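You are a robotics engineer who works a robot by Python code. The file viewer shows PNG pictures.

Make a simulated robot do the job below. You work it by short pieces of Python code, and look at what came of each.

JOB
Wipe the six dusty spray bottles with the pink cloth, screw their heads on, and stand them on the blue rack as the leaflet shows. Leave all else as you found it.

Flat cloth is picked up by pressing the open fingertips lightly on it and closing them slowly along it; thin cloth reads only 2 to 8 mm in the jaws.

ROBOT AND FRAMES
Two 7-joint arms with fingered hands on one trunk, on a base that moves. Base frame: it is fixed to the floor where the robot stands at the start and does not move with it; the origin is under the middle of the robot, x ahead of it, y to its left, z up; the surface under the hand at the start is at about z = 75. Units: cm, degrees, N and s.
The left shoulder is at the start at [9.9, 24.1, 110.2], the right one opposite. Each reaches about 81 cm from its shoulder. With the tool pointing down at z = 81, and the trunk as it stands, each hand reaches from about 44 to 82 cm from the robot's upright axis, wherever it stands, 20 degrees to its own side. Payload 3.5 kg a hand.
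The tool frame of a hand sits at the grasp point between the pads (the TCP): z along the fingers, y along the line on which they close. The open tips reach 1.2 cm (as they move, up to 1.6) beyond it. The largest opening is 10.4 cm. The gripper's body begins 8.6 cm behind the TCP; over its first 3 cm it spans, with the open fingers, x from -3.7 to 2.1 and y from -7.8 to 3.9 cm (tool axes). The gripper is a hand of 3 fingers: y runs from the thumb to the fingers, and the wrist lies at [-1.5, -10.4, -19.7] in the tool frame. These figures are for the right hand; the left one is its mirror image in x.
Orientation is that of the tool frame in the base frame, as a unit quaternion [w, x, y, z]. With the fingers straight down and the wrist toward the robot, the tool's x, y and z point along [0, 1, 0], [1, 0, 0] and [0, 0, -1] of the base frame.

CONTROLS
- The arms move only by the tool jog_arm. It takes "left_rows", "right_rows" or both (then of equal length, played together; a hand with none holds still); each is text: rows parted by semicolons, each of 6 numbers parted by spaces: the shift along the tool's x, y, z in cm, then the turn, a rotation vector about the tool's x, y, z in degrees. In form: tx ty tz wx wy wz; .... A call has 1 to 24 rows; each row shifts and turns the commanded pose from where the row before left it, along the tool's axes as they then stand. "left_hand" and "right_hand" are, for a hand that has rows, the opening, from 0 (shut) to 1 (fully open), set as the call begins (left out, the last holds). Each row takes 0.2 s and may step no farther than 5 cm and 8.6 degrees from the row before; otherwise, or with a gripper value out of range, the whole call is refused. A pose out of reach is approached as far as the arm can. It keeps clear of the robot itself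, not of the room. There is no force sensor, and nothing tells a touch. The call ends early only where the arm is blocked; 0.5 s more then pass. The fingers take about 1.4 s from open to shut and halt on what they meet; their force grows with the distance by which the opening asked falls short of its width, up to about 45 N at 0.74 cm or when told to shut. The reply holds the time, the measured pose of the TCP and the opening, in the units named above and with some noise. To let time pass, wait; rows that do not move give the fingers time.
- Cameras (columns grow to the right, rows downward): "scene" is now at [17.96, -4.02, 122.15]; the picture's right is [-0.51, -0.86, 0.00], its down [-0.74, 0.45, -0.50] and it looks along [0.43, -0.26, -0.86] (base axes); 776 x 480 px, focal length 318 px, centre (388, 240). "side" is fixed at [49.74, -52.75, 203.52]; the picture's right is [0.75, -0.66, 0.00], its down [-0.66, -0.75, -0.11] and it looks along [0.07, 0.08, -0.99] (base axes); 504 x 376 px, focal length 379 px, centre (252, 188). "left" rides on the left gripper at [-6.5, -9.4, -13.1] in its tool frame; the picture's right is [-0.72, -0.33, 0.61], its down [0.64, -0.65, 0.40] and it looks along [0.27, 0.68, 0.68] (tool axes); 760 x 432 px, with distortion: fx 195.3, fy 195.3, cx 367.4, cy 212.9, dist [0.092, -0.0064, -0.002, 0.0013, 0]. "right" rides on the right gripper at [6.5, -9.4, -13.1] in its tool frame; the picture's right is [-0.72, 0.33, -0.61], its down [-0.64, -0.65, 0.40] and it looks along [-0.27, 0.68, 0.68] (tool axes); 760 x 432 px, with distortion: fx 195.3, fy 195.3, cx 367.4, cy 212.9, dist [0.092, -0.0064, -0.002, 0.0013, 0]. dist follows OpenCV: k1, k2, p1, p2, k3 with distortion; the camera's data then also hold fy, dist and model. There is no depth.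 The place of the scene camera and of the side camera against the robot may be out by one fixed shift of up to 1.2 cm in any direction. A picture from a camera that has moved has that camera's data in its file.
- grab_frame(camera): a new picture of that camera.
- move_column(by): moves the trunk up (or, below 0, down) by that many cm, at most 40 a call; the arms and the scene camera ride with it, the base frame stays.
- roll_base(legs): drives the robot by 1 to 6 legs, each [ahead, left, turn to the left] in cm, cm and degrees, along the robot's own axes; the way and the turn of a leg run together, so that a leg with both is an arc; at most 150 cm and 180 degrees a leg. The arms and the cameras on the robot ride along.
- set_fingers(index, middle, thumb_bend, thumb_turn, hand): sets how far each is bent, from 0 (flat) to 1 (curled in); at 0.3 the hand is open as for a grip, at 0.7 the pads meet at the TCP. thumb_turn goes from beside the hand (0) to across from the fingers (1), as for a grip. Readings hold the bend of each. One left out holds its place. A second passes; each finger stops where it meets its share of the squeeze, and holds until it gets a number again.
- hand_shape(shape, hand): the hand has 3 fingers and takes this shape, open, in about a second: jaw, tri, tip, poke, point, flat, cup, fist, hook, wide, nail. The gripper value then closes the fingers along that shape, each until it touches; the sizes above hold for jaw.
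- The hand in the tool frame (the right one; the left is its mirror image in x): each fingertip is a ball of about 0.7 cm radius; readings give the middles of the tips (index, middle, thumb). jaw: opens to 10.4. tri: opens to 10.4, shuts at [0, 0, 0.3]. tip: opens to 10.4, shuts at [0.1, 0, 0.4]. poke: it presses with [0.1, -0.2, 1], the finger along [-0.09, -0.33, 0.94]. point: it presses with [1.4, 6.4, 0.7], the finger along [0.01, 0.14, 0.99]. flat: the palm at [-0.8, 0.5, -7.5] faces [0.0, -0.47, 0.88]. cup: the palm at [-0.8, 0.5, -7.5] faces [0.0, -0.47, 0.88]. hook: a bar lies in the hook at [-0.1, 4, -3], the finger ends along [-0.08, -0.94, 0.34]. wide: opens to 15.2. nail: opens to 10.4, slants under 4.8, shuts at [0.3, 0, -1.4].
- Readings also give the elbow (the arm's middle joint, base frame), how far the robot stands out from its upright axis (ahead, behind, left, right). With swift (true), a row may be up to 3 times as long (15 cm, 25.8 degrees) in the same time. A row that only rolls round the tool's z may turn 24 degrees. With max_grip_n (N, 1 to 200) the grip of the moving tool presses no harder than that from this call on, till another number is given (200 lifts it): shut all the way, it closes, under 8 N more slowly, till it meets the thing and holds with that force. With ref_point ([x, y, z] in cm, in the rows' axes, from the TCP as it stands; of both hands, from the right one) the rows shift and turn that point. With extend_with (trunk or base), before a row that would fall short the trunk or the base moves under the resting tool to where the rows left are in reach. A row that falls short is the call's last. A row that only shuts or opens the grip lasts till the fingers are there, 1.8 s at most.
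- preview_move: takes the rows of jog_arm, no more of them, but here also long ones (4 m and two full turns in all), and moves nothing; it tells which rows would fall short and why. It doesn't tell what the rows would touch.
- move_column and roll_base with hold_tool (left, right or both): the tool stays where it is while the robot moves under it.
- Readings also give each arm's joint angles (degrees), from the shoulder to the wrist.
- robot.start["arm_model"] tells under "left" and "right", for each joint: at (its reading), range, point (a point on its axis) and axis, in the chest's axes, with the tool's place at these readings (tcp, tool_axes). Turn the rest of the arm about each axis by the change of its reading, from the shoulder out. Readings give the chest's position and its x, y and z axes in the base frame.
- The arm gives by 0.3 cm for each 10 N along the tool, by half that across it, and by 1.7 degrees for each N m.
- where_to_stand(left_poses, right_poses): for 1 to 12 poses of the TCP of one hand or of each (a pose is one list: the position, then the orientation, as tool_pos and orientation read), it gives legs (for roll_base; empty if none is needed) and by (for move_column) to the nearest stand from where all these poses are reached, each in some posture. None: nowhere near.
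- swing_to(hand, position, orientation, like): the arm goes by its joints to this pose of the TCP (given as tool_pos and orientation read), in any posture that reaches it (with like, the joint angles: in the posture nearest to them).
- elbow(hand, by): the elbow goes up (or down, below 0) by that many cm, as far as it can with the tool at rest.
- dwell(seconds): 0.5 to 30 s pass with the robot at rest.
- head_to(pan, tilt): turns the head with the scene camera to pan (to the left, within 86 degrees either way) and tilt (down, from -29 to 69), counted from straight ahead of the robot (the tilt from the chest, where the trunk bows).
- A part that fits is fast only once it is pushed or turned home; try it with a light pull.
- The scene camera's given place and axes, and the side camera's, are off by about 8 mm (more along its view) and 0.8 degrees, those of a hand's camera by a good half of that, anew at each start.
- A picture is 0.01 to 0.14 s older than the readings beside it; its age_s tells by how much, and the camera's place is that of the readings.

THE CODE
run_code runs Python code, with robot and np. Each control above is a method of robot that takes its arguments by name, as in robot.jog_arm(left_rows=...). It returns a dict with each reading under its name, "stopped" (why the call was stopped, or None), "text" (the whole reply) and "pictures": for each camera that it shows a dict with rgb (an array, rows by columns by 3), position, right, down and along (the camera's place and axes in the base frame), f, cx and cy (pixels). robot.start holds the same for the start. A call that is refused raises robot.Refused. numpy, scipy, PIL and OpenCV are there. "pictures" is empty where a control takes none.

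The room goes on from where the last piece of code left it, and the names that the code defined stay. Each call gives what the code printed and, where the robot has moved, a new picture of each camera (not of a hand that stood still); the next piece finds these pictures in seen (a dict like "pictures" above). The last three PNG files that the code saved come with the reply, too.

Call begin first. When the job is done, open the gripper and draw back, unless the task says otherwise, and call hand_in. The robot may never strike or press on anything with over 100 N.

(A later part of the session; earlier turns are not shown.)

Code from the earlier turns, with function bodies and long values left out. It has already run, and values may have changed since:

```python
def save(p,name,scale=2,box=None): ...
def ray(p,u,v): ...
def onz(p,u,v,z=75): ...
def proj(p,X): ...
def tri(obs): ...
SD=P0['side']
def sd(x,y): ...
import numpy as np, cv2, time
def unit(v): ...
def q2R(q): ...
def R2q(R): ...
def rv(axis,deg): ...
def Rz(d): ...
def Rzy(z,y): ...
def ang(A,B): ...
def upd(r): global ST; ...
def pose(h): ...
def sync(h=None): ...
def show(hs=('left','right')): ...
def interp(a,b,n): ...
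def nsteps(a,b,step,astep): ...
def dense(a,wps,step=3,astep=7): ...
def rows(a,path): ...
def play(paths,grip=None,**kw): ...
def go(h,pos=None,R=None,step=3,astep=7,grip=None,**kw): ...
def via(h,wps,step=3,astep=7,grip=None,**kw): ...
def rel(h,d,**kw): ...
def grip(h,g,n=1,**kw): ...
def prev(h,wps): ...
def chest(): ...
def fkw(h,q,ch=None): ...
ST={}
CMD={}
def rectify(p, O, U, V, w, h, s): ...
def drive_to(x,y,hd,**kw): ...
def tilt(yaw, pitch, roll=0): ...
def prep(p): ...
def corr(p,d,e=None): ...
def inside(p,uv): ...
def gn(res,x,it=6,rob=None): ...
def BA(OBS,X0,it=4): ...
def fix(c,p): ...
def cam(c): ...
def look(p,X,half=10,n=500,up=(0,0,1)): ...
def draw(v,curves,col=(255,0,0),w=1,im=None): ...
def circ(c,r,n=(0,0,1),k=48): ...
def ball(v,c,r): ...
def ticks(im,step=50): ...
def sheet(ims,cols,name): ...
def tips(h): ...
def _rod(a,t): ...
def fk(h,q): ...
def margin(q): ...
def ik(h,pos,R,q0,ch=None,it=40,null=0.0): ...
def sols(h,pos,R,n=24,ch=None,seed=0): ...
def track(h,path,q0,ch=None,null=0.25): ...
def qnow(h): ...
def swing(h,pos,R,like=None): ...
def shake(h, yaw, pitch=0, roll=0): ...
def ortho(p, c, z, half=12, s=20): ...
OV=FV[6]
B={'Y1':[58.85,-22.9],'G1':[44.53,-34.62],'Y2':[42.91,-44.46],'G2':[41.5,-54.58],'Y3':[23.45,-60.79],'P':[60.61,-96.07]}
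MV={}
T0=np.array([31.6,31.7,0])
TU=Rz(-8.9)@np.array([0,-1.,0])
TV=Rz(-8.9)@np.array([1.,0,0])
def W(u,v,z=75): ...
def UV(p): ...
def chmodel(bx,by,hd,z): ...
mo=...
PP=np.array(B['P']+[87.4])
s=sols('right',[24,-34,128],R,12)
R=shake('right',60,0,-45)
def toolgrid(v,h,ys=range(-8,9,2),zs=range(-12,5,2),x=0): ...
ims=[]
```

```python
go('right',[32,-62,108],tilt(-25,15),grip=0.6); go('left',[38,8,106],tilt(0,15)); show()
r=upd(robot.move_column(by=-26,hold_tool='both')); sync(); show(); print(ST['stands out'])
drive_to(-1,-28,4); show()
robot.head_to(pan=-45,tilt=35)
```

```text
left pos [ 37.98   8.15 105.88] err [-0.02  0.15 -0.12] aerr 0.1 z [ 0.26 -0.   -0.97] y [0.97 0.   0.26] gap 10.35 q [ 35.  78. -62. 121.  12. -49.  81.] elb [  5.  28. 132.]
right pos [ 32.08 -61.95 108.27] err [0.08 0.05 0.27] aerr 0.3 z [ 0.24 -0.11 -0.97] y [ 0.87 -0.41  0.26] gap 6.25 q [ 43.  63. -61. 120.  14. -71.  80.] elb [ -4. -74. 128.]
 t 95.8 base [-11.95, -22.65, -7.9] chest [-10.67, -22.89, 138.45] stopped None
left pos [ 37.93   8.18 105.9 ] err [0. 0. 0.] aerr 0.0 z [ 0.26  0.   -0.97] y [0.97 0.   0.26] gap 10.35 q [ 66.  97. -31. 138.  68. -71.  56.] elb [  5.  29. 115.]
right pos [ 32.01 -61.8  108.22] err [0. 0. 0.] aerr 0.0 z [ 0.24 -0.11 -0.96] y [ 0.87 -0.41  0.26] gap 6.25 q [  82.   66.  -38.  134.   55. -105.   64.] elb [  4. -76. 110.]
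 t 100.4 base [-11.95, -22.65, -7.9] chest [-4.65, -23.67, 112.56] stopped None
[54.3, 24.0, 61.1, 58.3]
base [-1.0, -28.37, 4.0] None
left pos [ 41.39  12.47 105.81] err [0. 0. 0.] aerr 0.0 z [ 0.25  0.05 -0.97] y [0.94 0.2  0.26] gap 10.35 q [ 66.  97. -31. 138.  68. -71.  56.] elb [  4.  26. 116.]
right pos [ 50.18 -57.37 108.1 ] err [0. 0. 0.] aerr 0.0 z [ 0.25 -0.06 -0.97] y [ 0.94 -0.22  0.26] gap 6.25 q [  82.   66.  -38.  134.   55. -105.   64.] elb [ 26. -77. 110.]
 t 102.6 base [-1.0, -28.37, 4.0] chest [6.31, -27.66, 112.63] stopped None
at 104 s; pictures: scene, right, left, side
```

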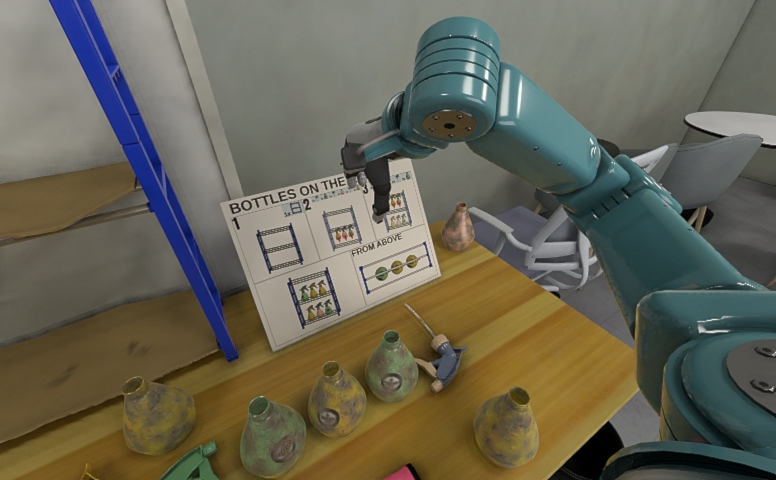

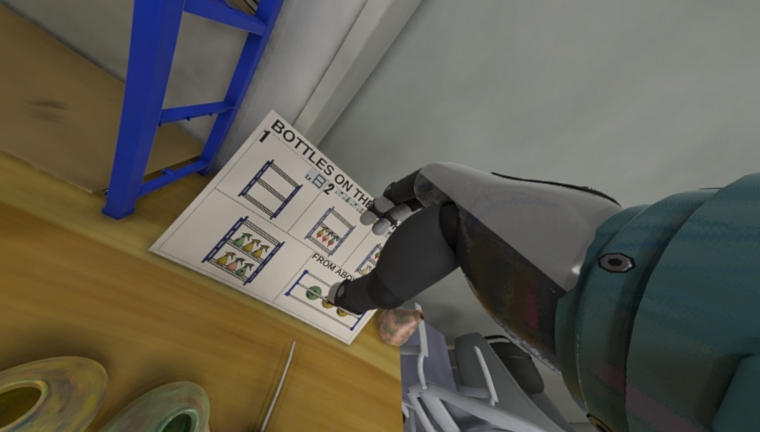

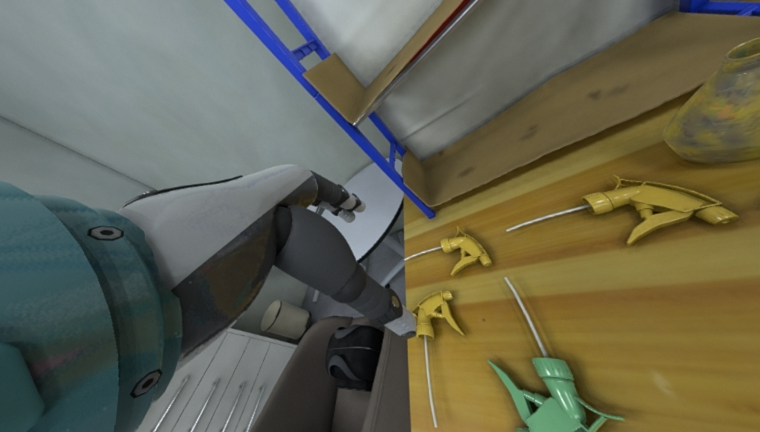

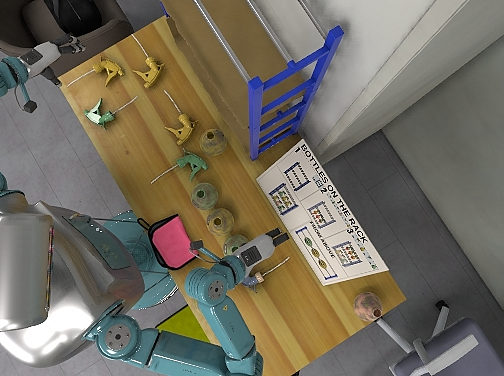

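```python
R=tilt(-45,0); PP=np.array(B['P']+[87.65])+0.2*R[:,0]
wps=[([50,-86,102],tilt(-45,8)),(PP+[0,0,6],R)]
print(prev('right',wps+[(PP,R)]))
via('right',wps,grip=0.55); show('right')
def chk(X,cams,half=6,n=400,extra=[],hs=()):
    out=[];vs=[]
    for c in cams:
        p=cam(c); v=look(p,X,half,n); vs.append(v)
        im=draw(v,extra)
        for h in hs: im=draw(v,[ball(v,t,0.7) for t in tips(h)],(0,255,255),1,im)
        out.append(ticks(im))
    return vs,out
M=np.array(B['P']+[88.3])
vs,ims=chk(M,['right','scene','side'],8,500,[circ(M,1.27)],['right']); sheet(ims,3,'a.png')
```

```text
every row is in reach
right fingertips at the last pose, as now bent (base frame): [[64.4, -98.2, 87.3], [63.2, -99.4, 87.3], [58.6, -93.2, 87.4]]
right pos [ 61.07 -96.05  93.57] err [-0.2  -0.04 -0.08] aerr 0.2 z [ 0.  0. -1.] y [ 0.71 -0.7   0.  ] gap 5.66 q [ 87.  58. -42.  33.  45. -66.  18.] elb [ 29. -75. 109.]
 t 107.6 base [-1.0, -28.36, 4.0] chest [6.34, -27.61, 112.43] stopped None
at 108 s; pictures: scene, right, side, a.png
```

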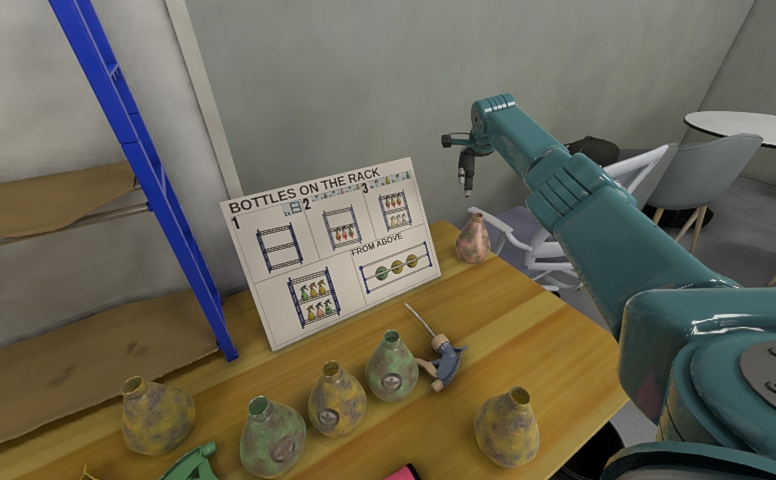

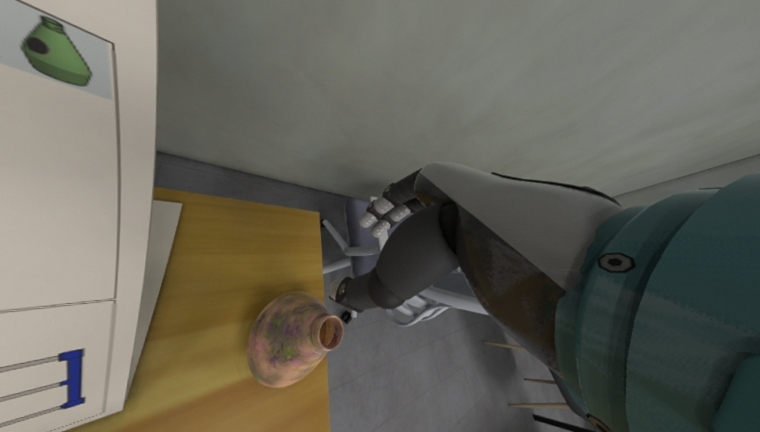

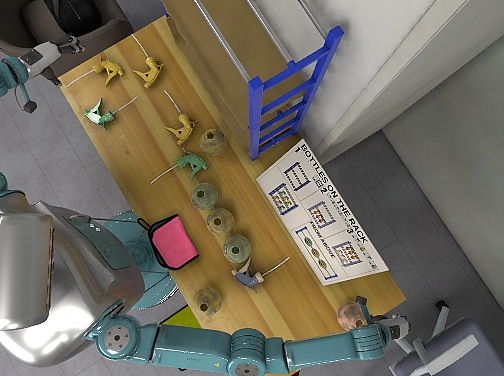

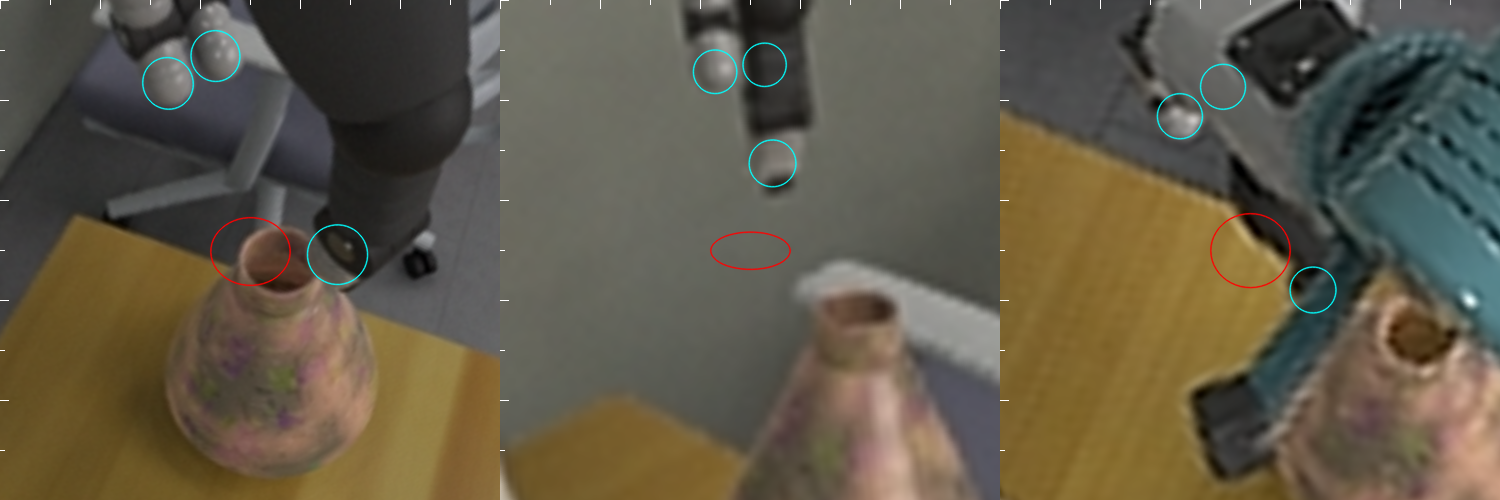

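```python
X,e=tri([(vs[0],278,260),(vs[1],358,310),(vs[2],420,337)]); print(X,e,UV(X))
robot.dwell(seconds=2)
M=X.copy()
vs,ims=chk(M,['right','scene','side'],8,500,[circ(M,1.27)],['right']); sheet(ims,3,'a.png')
p=cam('side')
d=np.abs(p['rgb'].astype(int)-SD['rgb'].astype(int)).sum(2)
save(np.clip(d,0,255),'b.png',2)
```

```text
[ 57.43 -95.69  87.66] [2.84 0.63 2.35] [121.86  45.22]
at 110 s; pictures: scene, side, a.png, b.png
```

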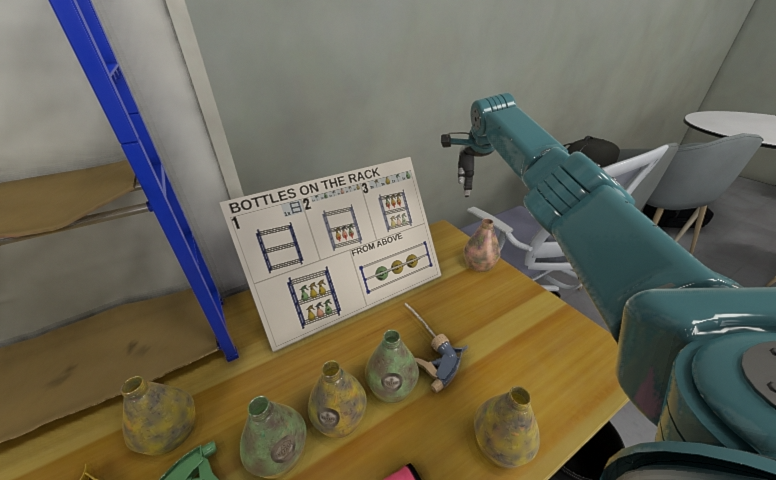

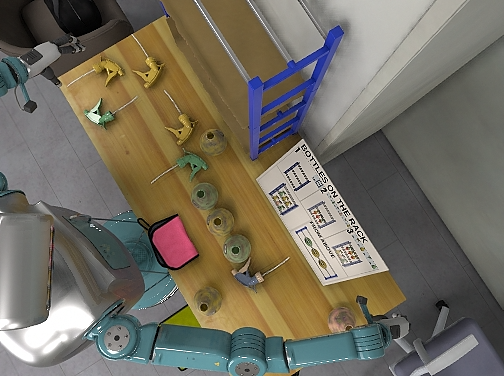

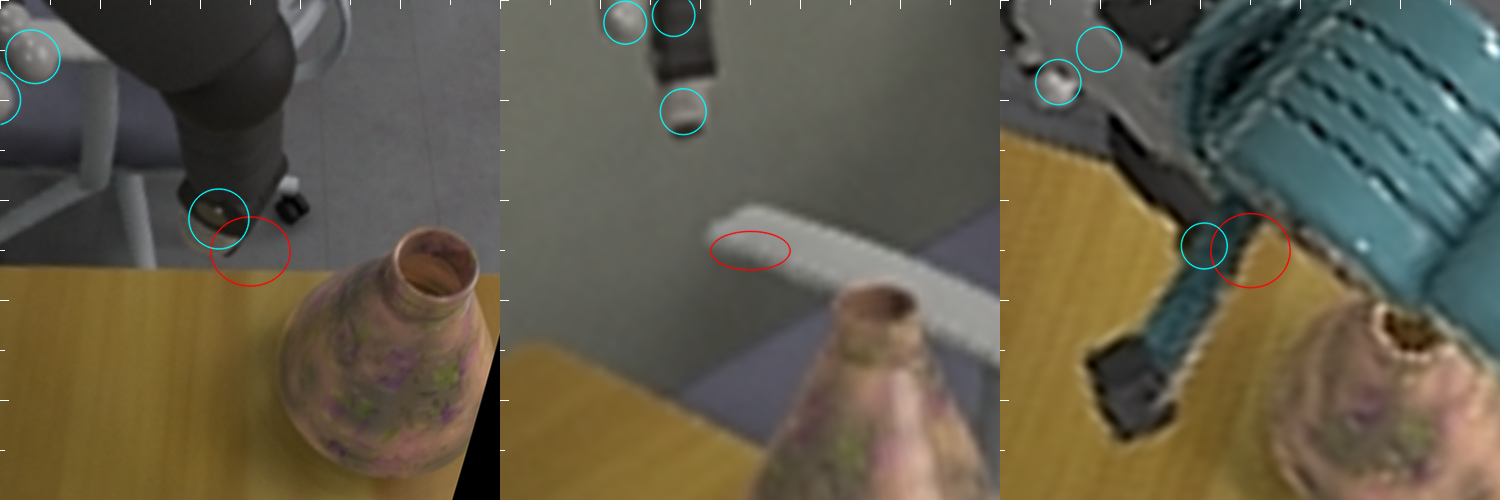

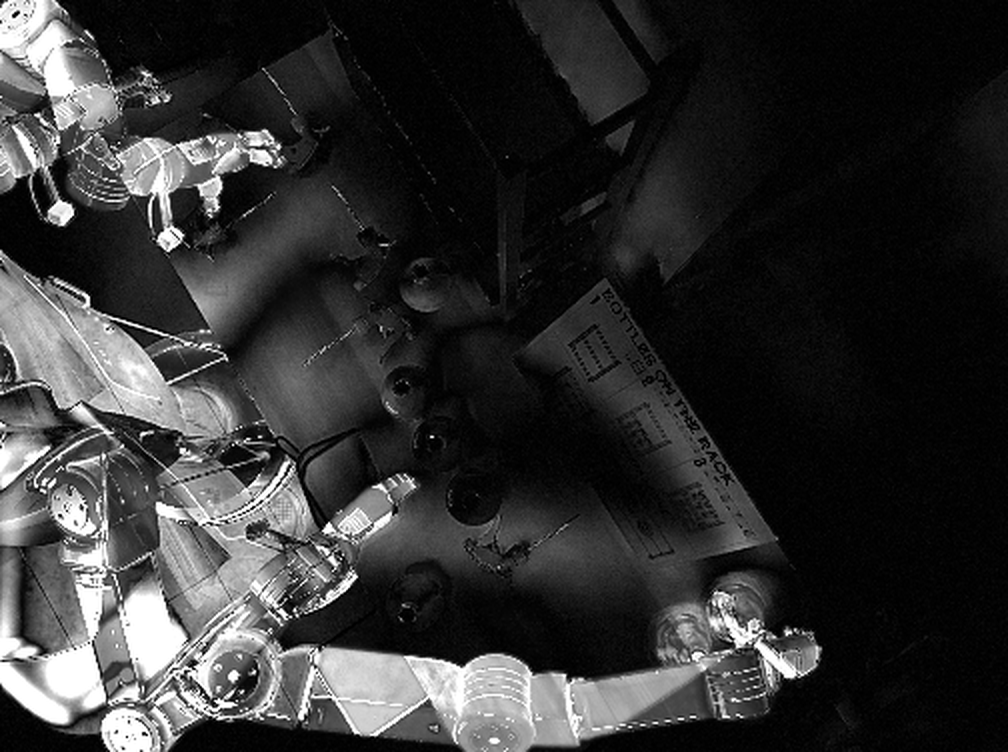

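```python
X,e=tri([(vs[0],437,262),(vs[1],376,300),(vs[2],410,330)]); print(X,e,UV(X))
M=X.copy(); M[2]=88.3
PP=np.array([M[0],M[1],87.65])+0.2*R[:,0]
go('right',PP+[0,0,6]); show('right')
robot.dwell(seconds=2)
vs,ims=chk(M,['right','scene','side'],6,500,[circ(M,1.27)],['right']); sheet(ims,3,'a.png')
```

```text
[ 51.87 -93.89  88.41] [0.16 0.15 0.25] [120.94  39.46]
right pos [ 52.17 -93.54  93.69] err [0.15 0.21 0.04] aerr 0.2 z [ 0. -0. -1.] y [ 0.71 -0.7   0.  ] gap 5.66 q [ 57.  86. -39.  77.  62. -66.  42.] elb [ 16. -81. 111.]
 t 111.3 base [-1.0, -28.36, 4.0] chest [6.37, -27.61, 112.43] stopped None
at 113 s; pictures: scene, right, side, a.png
```

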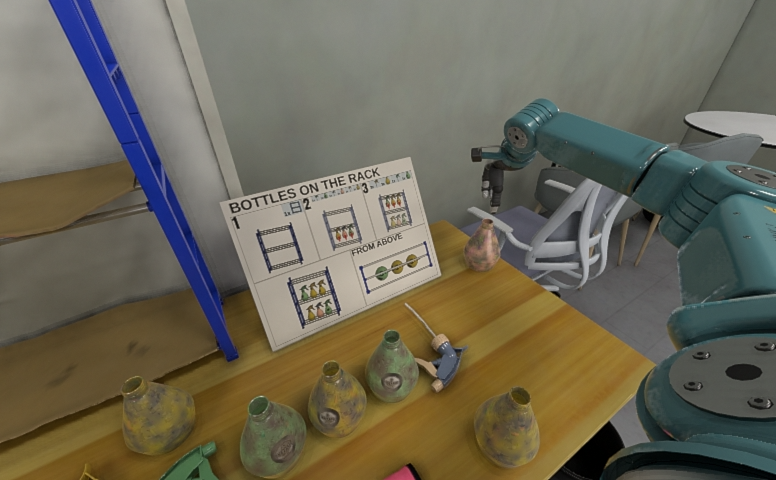

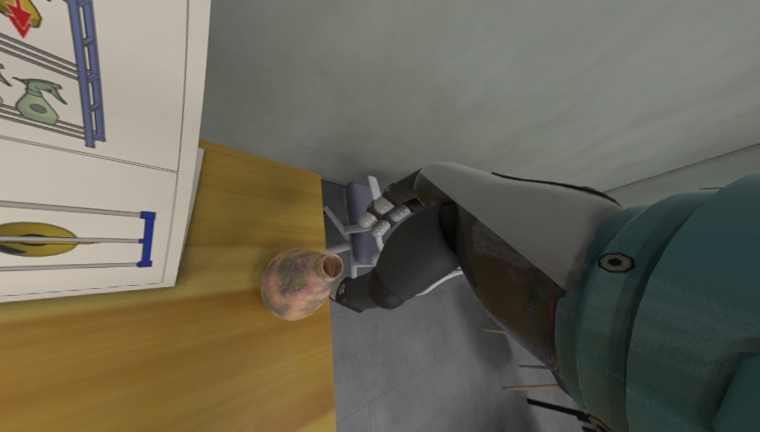

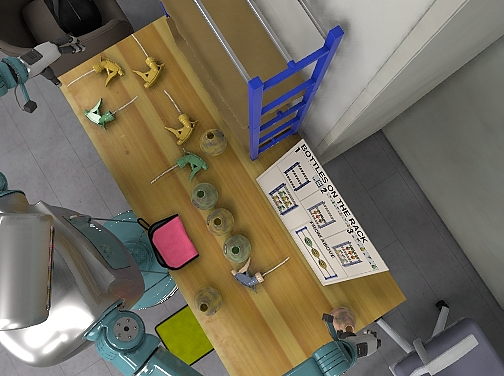

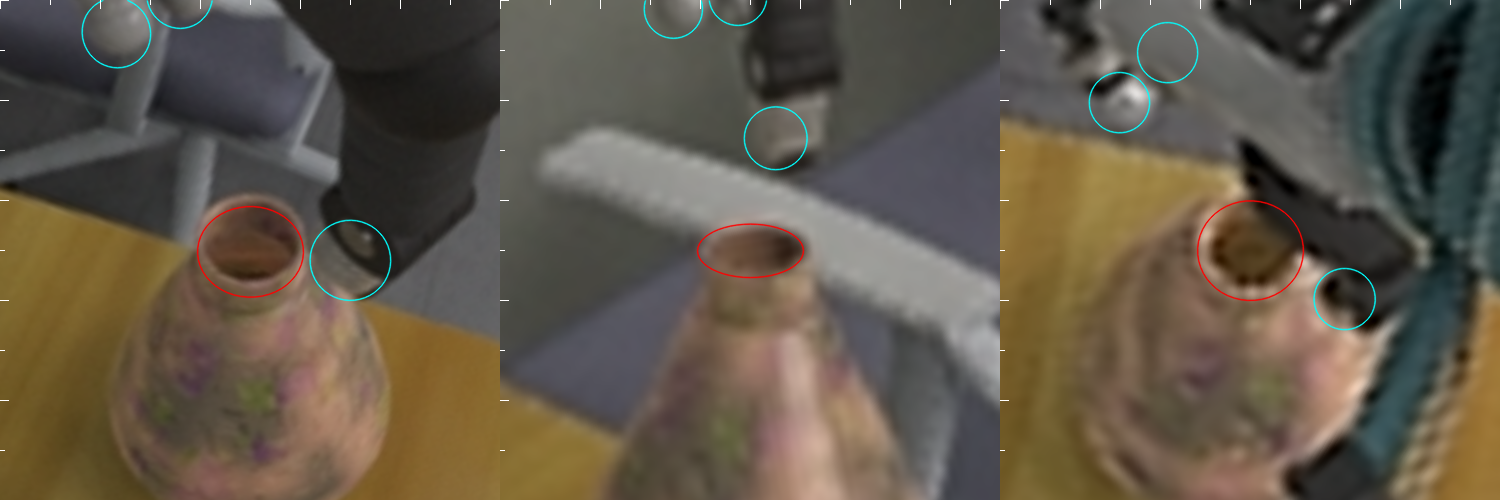

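```python
def fine(h,pos,R=None,tol=0.08,n=2,**kw):
    pos=np.array(pos,float)
    ok=go(h,pos,R,**kw); R=CMD[h][1] if R is None else R
    for i in range(n):
        if not ok: break
        e=pose(h)[0]-pos
        if np.linalg.norm(e)<tol or np.linalg.norm(e)>1.0: break
        ok=go(h,CMD[h][0]-0.8*e)
    return ok
PP=np.array([M[0],M[1],87.7])+0.2*R[:,0]
fine('right',PP,step=1.5); show('right'); print(PP)
grip('right',0.0,max_grip_n=25); show('right'); print(ST['right_fingertips'])
vs,ims=chk(M,['right','scene'],6,500,[circ(M,1.27)],['right'])
rel('right',[0,0,4],step=1); show('right'); print(ST['right_fingertips'])
vs,ims2=chk(M+[0,0,4],['right','scene'],6,500,[circ(M+[0,0,4],1.27)],['right']); sheet(ims+ims2,2,'a.png')
```

```text
right pos [ 52.01 -93.72  87.7 ] err [ 0.2   0.05 -0.06] aerr 0.2 z [ 0.  0. -1.] y [ 0.71 -0.7   0.  ] gap 5.66 q [ 50.  86. -43.  76.  62. -57.  46.] elb [ 16. -81. 110.]
 t 115.6 base [-1.0, -28.37, 4.0] chest [6.37, -27.61, 112.43] stopped None
[ 52.02 -93.75  87.7 ]
right pos [ 52.02 -93.73  87.7 ] err [ 0.21  0.04 -0.06] aerr 0.2 z [ 0.  0. -1.] y [ 0.71 -0.7   0.  ] gap 1.85 q [ 50.  86. -43.  76.  62. -57.  46.] elb [ 16. -81. 110.]
 t 117.5 base [-1.0, -28.37, 4.0] chest [6.37, -27.62, 112.43] stopped None
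[[0.59, 1.2, 0.4], [-1.05, 1.53, 0.5], [0.07, -1.9, 0.32]]
right pos [ 51.78 -93.67  91.76] err [-0.03  0.1   0.  ] aerr 0.2 z [ 0.  0. -1.] y [ 0.71 -0.7   0.  ] gap 0.0 q [ 53.  87. -40.  77.  63. -63.  44.] elb [ 16. -81. 111.]
 t 118.8 base [-1.0, -28.37, 4.0] chest [6.37, -27.61, 112.43] stopped None
[[0.54, 0.26, 0.38], [-1.1, 0.21, 0.33], [-0.21, -0.25, 0.22]]
at 119 s; pictures: scene, right, side, a.png
```

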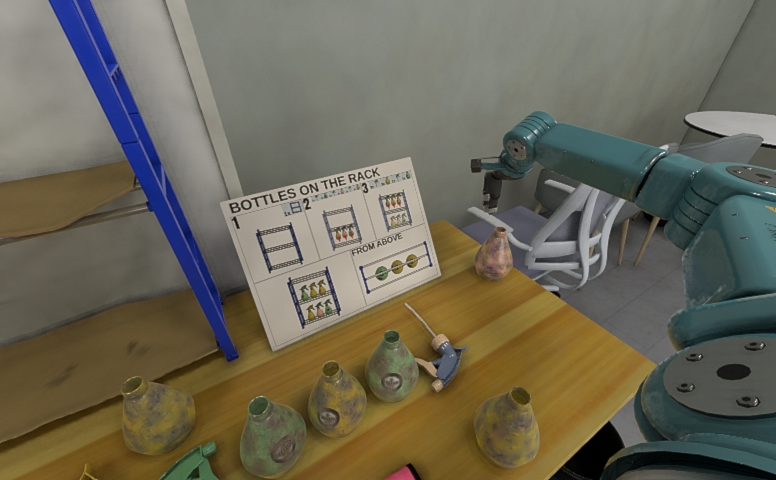

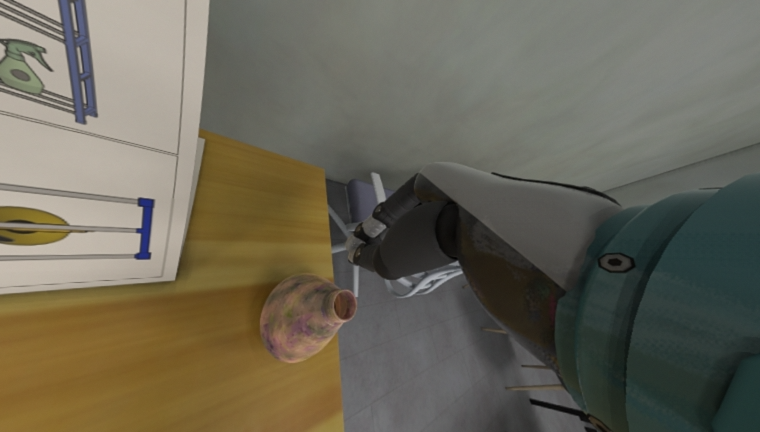

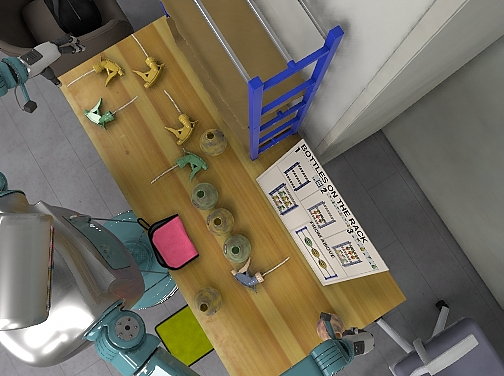

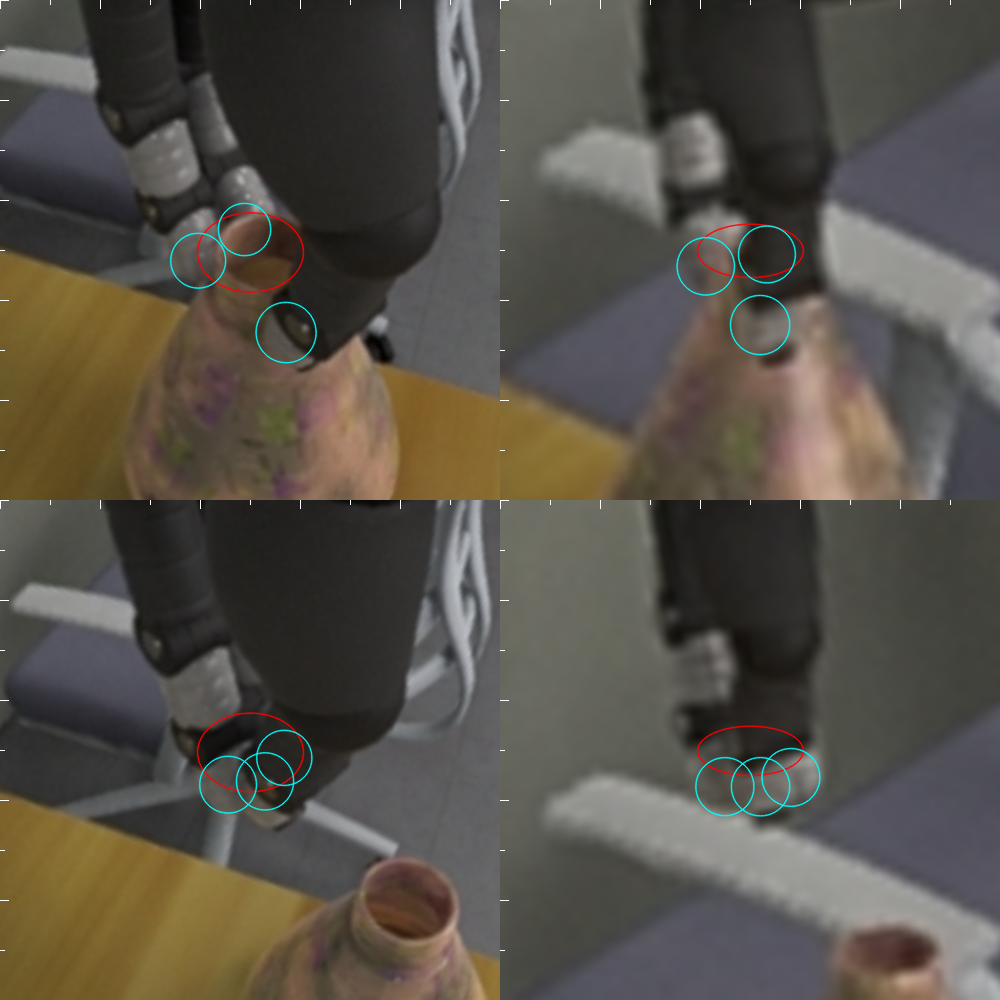

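```python
robot.dwell(seconds=1.5)
M2=np.array([48,-93.5,85])
vs,ims=chk(M2,['right','scene','side'],9,500,[],['right']); sheet(ims,3,'a.png')
```

```text
at 121 s; pictures: scene, side, a.png
```

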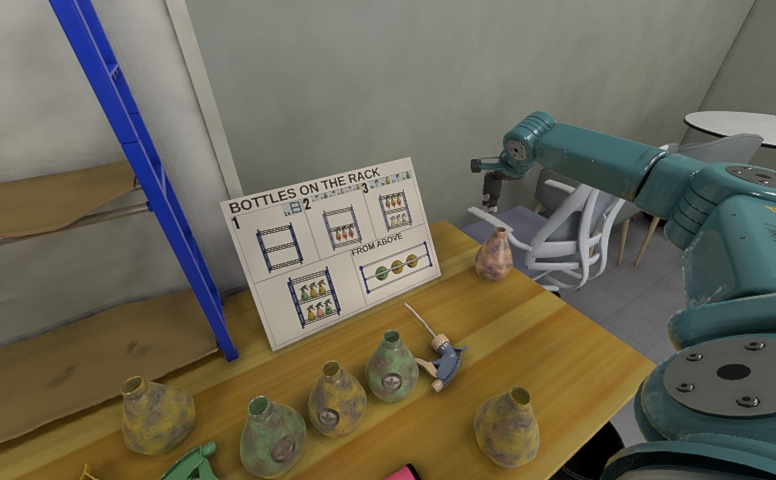

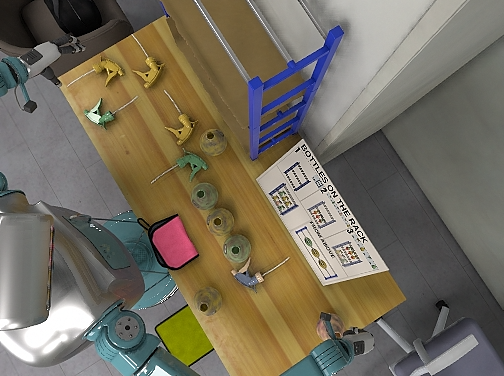

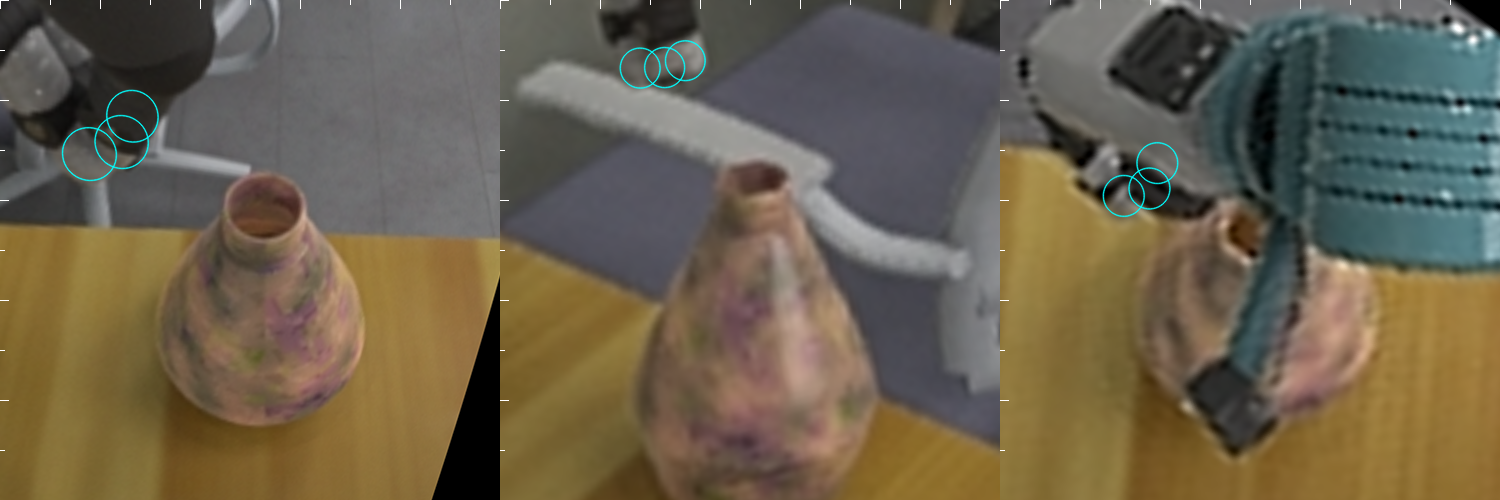

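```python
X,e=tri([(vs[0],265,205),(vs[1],256,180),(vs[2],250,230)]); print(X,e,UV(X))
M=X.copy(); M[2]=88.3
R=tilt(-85,0); PP=np.array([M[0],M[1],87.6])+0.14*R[:,0]
print(prev('right',[(PP+[0,0,5],R),(PP,R)]))
go('right',PP+[0,0,5],R,grip=0.45,max_grip_n=200); fine('right',PP+[0,0,3]); show('right')
vs,ims=chk(M,['right','scene','side'],4,400,[circ(M,1.27)],['right']); sheet(ims,3,'a.png')
```

```text
[ 47.74 -93.24  88.19] [0.2  0.1  0.29] [120.94  35.27]
every row is in reach
right fingertips at the last pose, as now bent (base frame): [[48.6, -93.1, 87.4], [47.0, -93.6, 87.4], [47.8, -93.4, 87.6]]
right pos [ 47.94 -93.25  90.56] err [ 0.06 -0.03 -0.04] aerr 0.0 z [ 0.  0. -1.] y [ 0.09 -1.    0.  ] gap 4.5 q [ 53.  83. -38.  82.  47. -90.  86.] elb [ 17. -80. 109.]
 t 125.1 base [-1.0, -28.37, 4.0] chest [6.37, -27.61, 112.43] stopped None
at 125 s; pictures: scene, right, side, a.png
```

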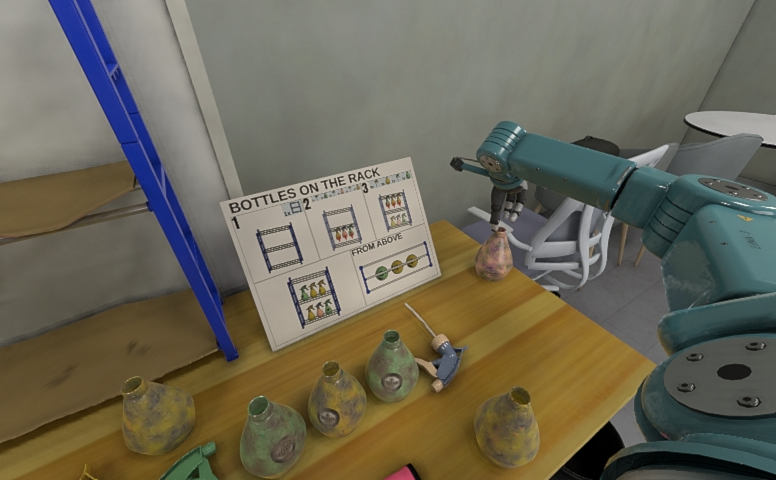

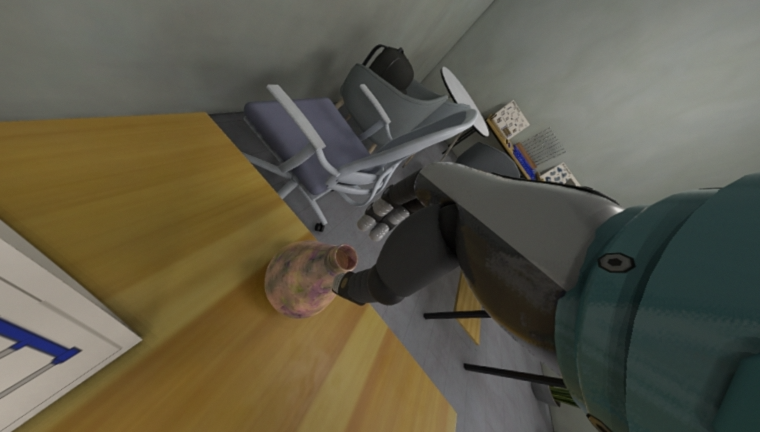

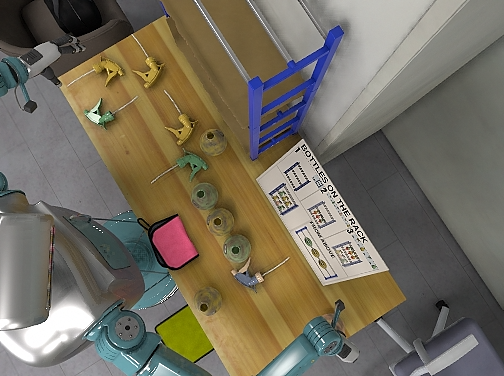

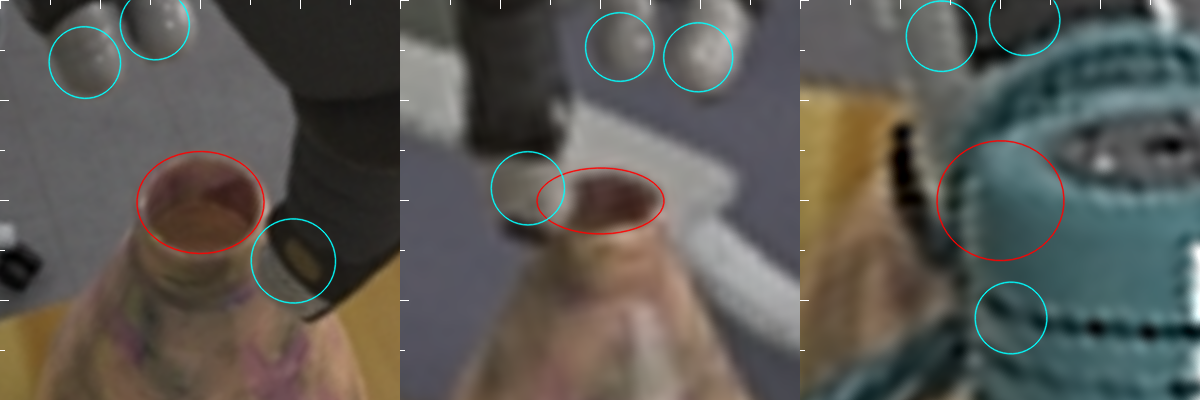

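```python
fine('right',PP,step=1.5); show('right')
ims=[]
for g in (0.28,0.24,0.2):
    grip('right',g); robot.dwell(seconds=0.5); r=upd(robot.dwell(seconds=0.5)); print(g,ST['right_finger_gap'],ST['right_fingertips'],ST['right_bend'])
    vs,i2=chk(M-[0,0,2],['right','scene'],5,400,[circ(M,1.27)],['right']); ims+=i2
sheet(ims[0::2]+ims[1::2],3,'a.png')
```

```text
right pos [ 47.91 -93.35  87.52] err [-0.01 -0.16  0.02] aerr 0.1 z [ 0.  0. -1.] y [ 0.09 -1.    0.  ] gap 4.5 q [ 50.  82. -40.  82.  47. -86.  88.] elb [ 18. -81. 109.]
 t 126.7 base [-1.0, -28.37, 4.0] chest [6.37, -27.61, 112.43] stopped None
0.28 2.88 [[0.57, 2.25, 0.37], [-1.14, 2.21, 0.44], [0.0, -2.3, 0.33]] [0.59, 0.59, 0.59, 1.0]
0.24 2.44 [[0.6, 2.02, 0.42], [-1.11, 2.0, 0.43], [0.01, -2.06, 0.35]] [0.61, 0.6, 0.61, 1.0]
0.2 2.14 [[0.59, 1.68, 0.39], [-0.97, 1.79, 0.38], [0.04, -1.88, 0.28]] [0.62, 0.62, 0.62, 1.0]
at 132 s; pictures: scene, right, side, a.png
```

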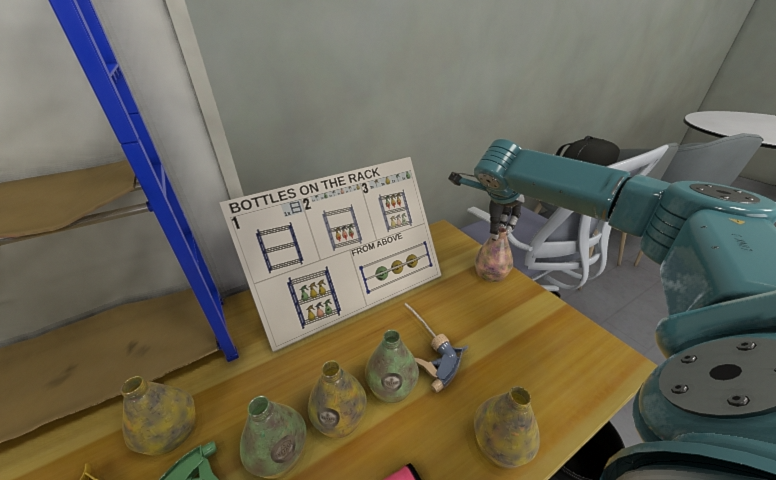

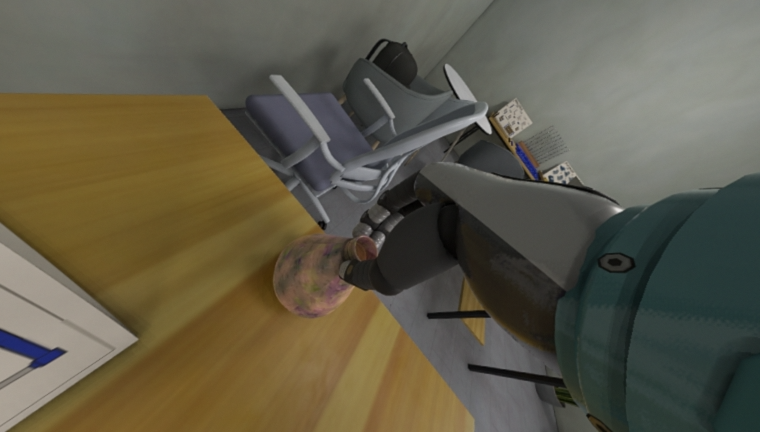

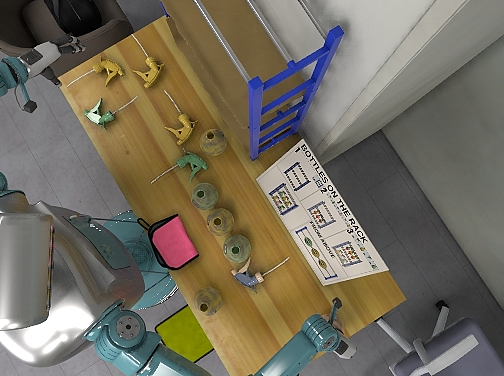

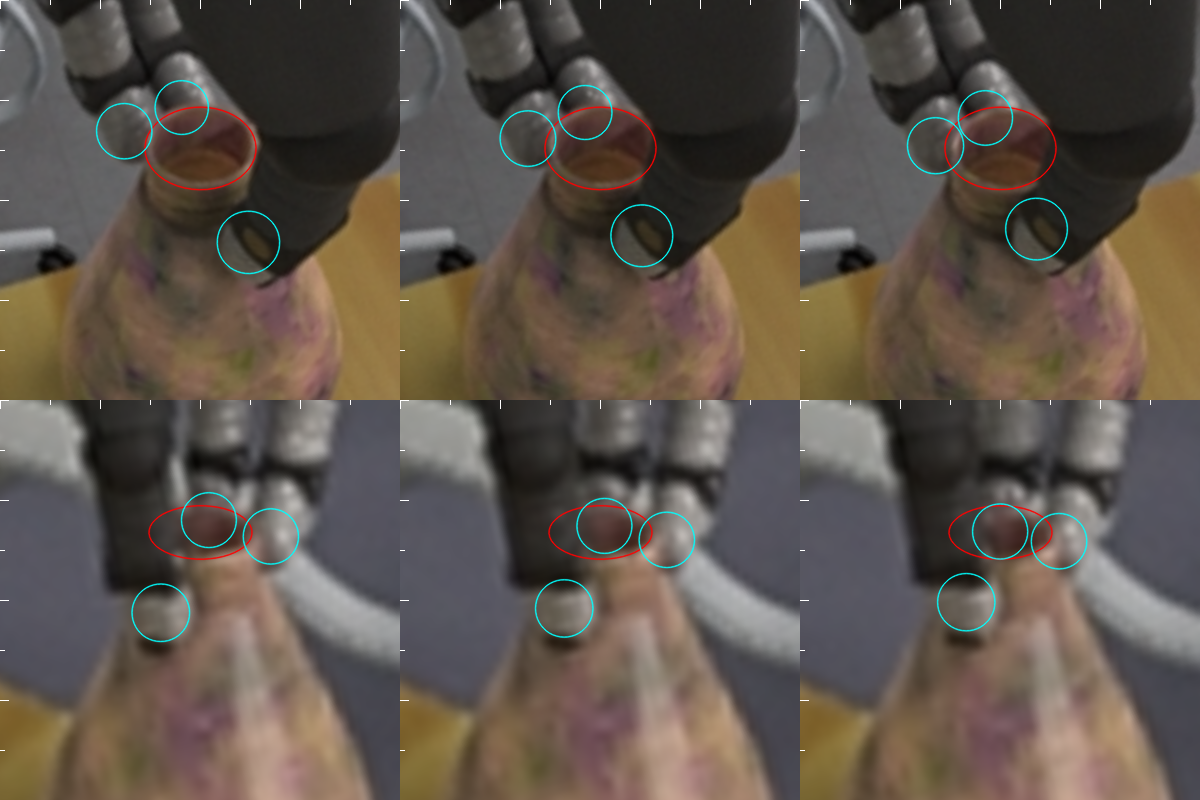

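```python
rel('right',[0,0,0.7],step=0.35); ims=[]
for k in range(3):
    print(ST['right_tool_pos'],ST['right_finger_gap'],ST['right_fingertips'])
    vs,i2=chk(M-[0,0,5],['right','scene'],9,400,[circ(M+[0,0,0.7],1.27),circ(M+[0,0,-8.3],4.4)],['right']); ims+=i2
    upd(robot.dwell(seconds=3))
sheet(ims[0::2]+ims[1::2],3,'a.png')
```

```text
[47.85, -93.13, 88.16] 2.15 [[0.56, 1.72, 0.42], [-1.14, 1.69, 0.38], [0.04, -1.88, 0.28]]
[47.86, -93.13, 88.14] 2.2 [[0.56, 1.76, 0.43], [-1.14, 1.87, 0.34], [-0.01, -1.79, 0.34]]
[47.86, -93.13, 88.14] 1.98 [[0.45, 1.83, 0.27], [-1.14, 1.87, 0.34], [-0.03, -1.8, 0.43]]
at 143 s; pictures: scene, right, side, a.png
```

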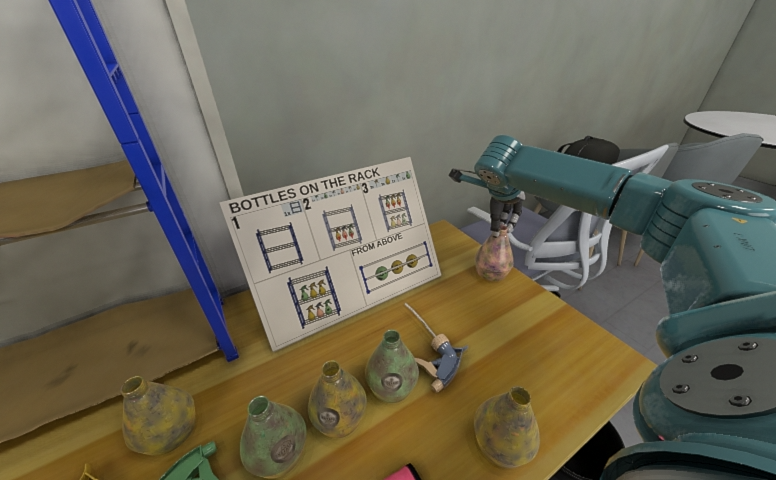

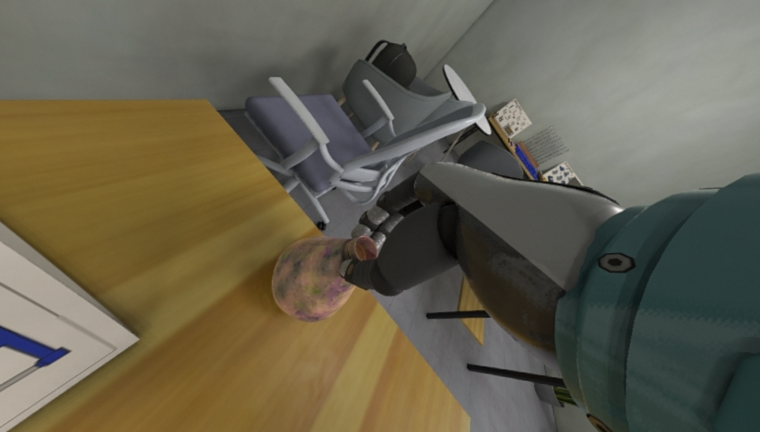

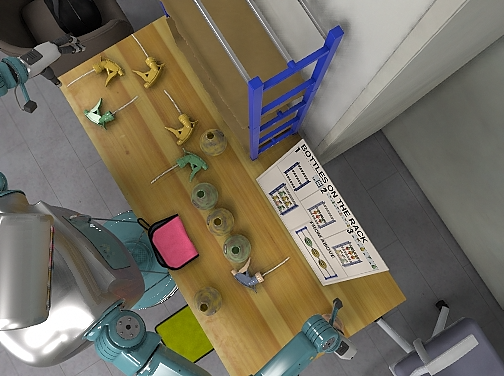

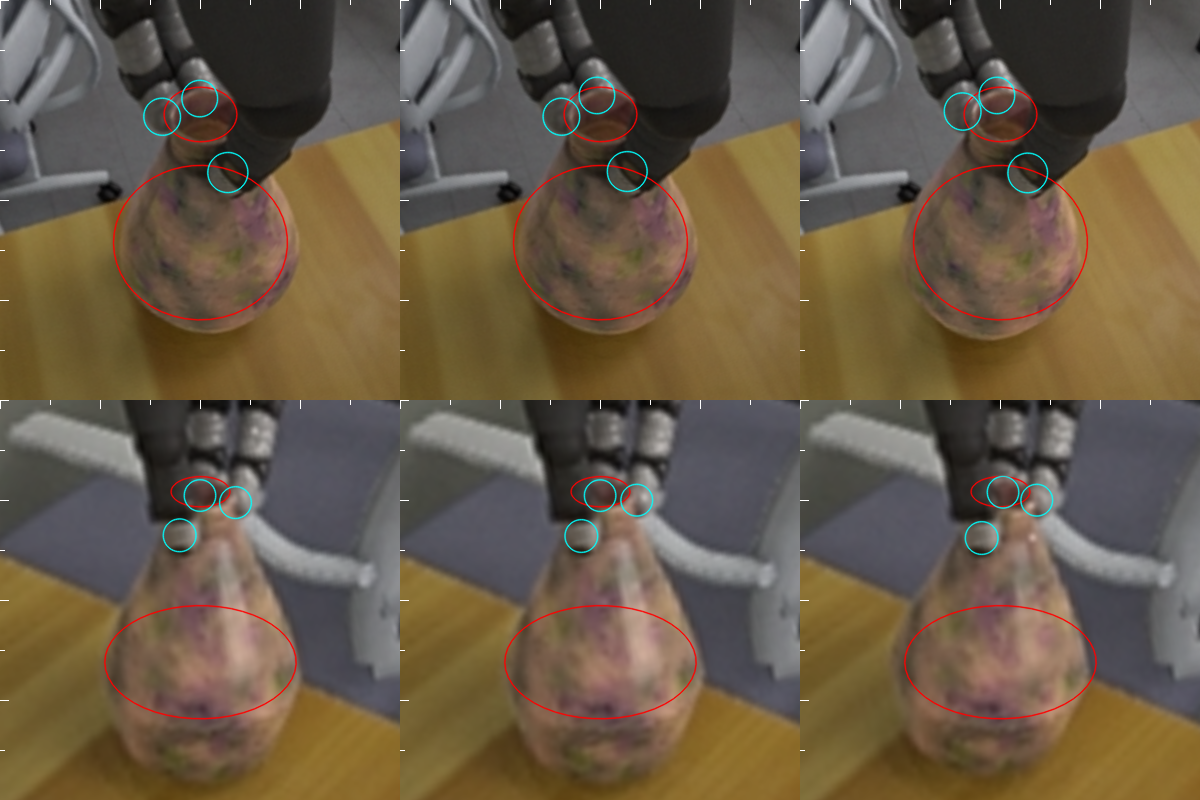

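```python
rel('right',[0,0,-0.6],step=0.35); grip('right',0.26); grip('right',0.45); upd(robot.dwell(seconds=1))
rel('right',[0,0,5]); show('right')
vs,ims=chk(M-[0,0,5],['right','scene','side'],9,500,[circ(M,1.27),circ(M+[0,0,-9],4.4)],['right']); sheet(ims,3,'a.png')
```

```text
right pos [ 48.14 -93.2   92.57] err [ 0.22 -0.01 -0.03] aerr 0.1 z [ 0.  0. -1.] y [ 0.09 -1.    0.  ] gap 4.61 q [ 59.  82. -41.  82.  47. -92.  84.] elb [ 18. -80. 110.]
 t 147.1 base [-1.0, -28.37, 4.0] chest [6.41, -27.59, 112.62] stopped None
at 147 s; pictures: scene, right, side, a.png
```

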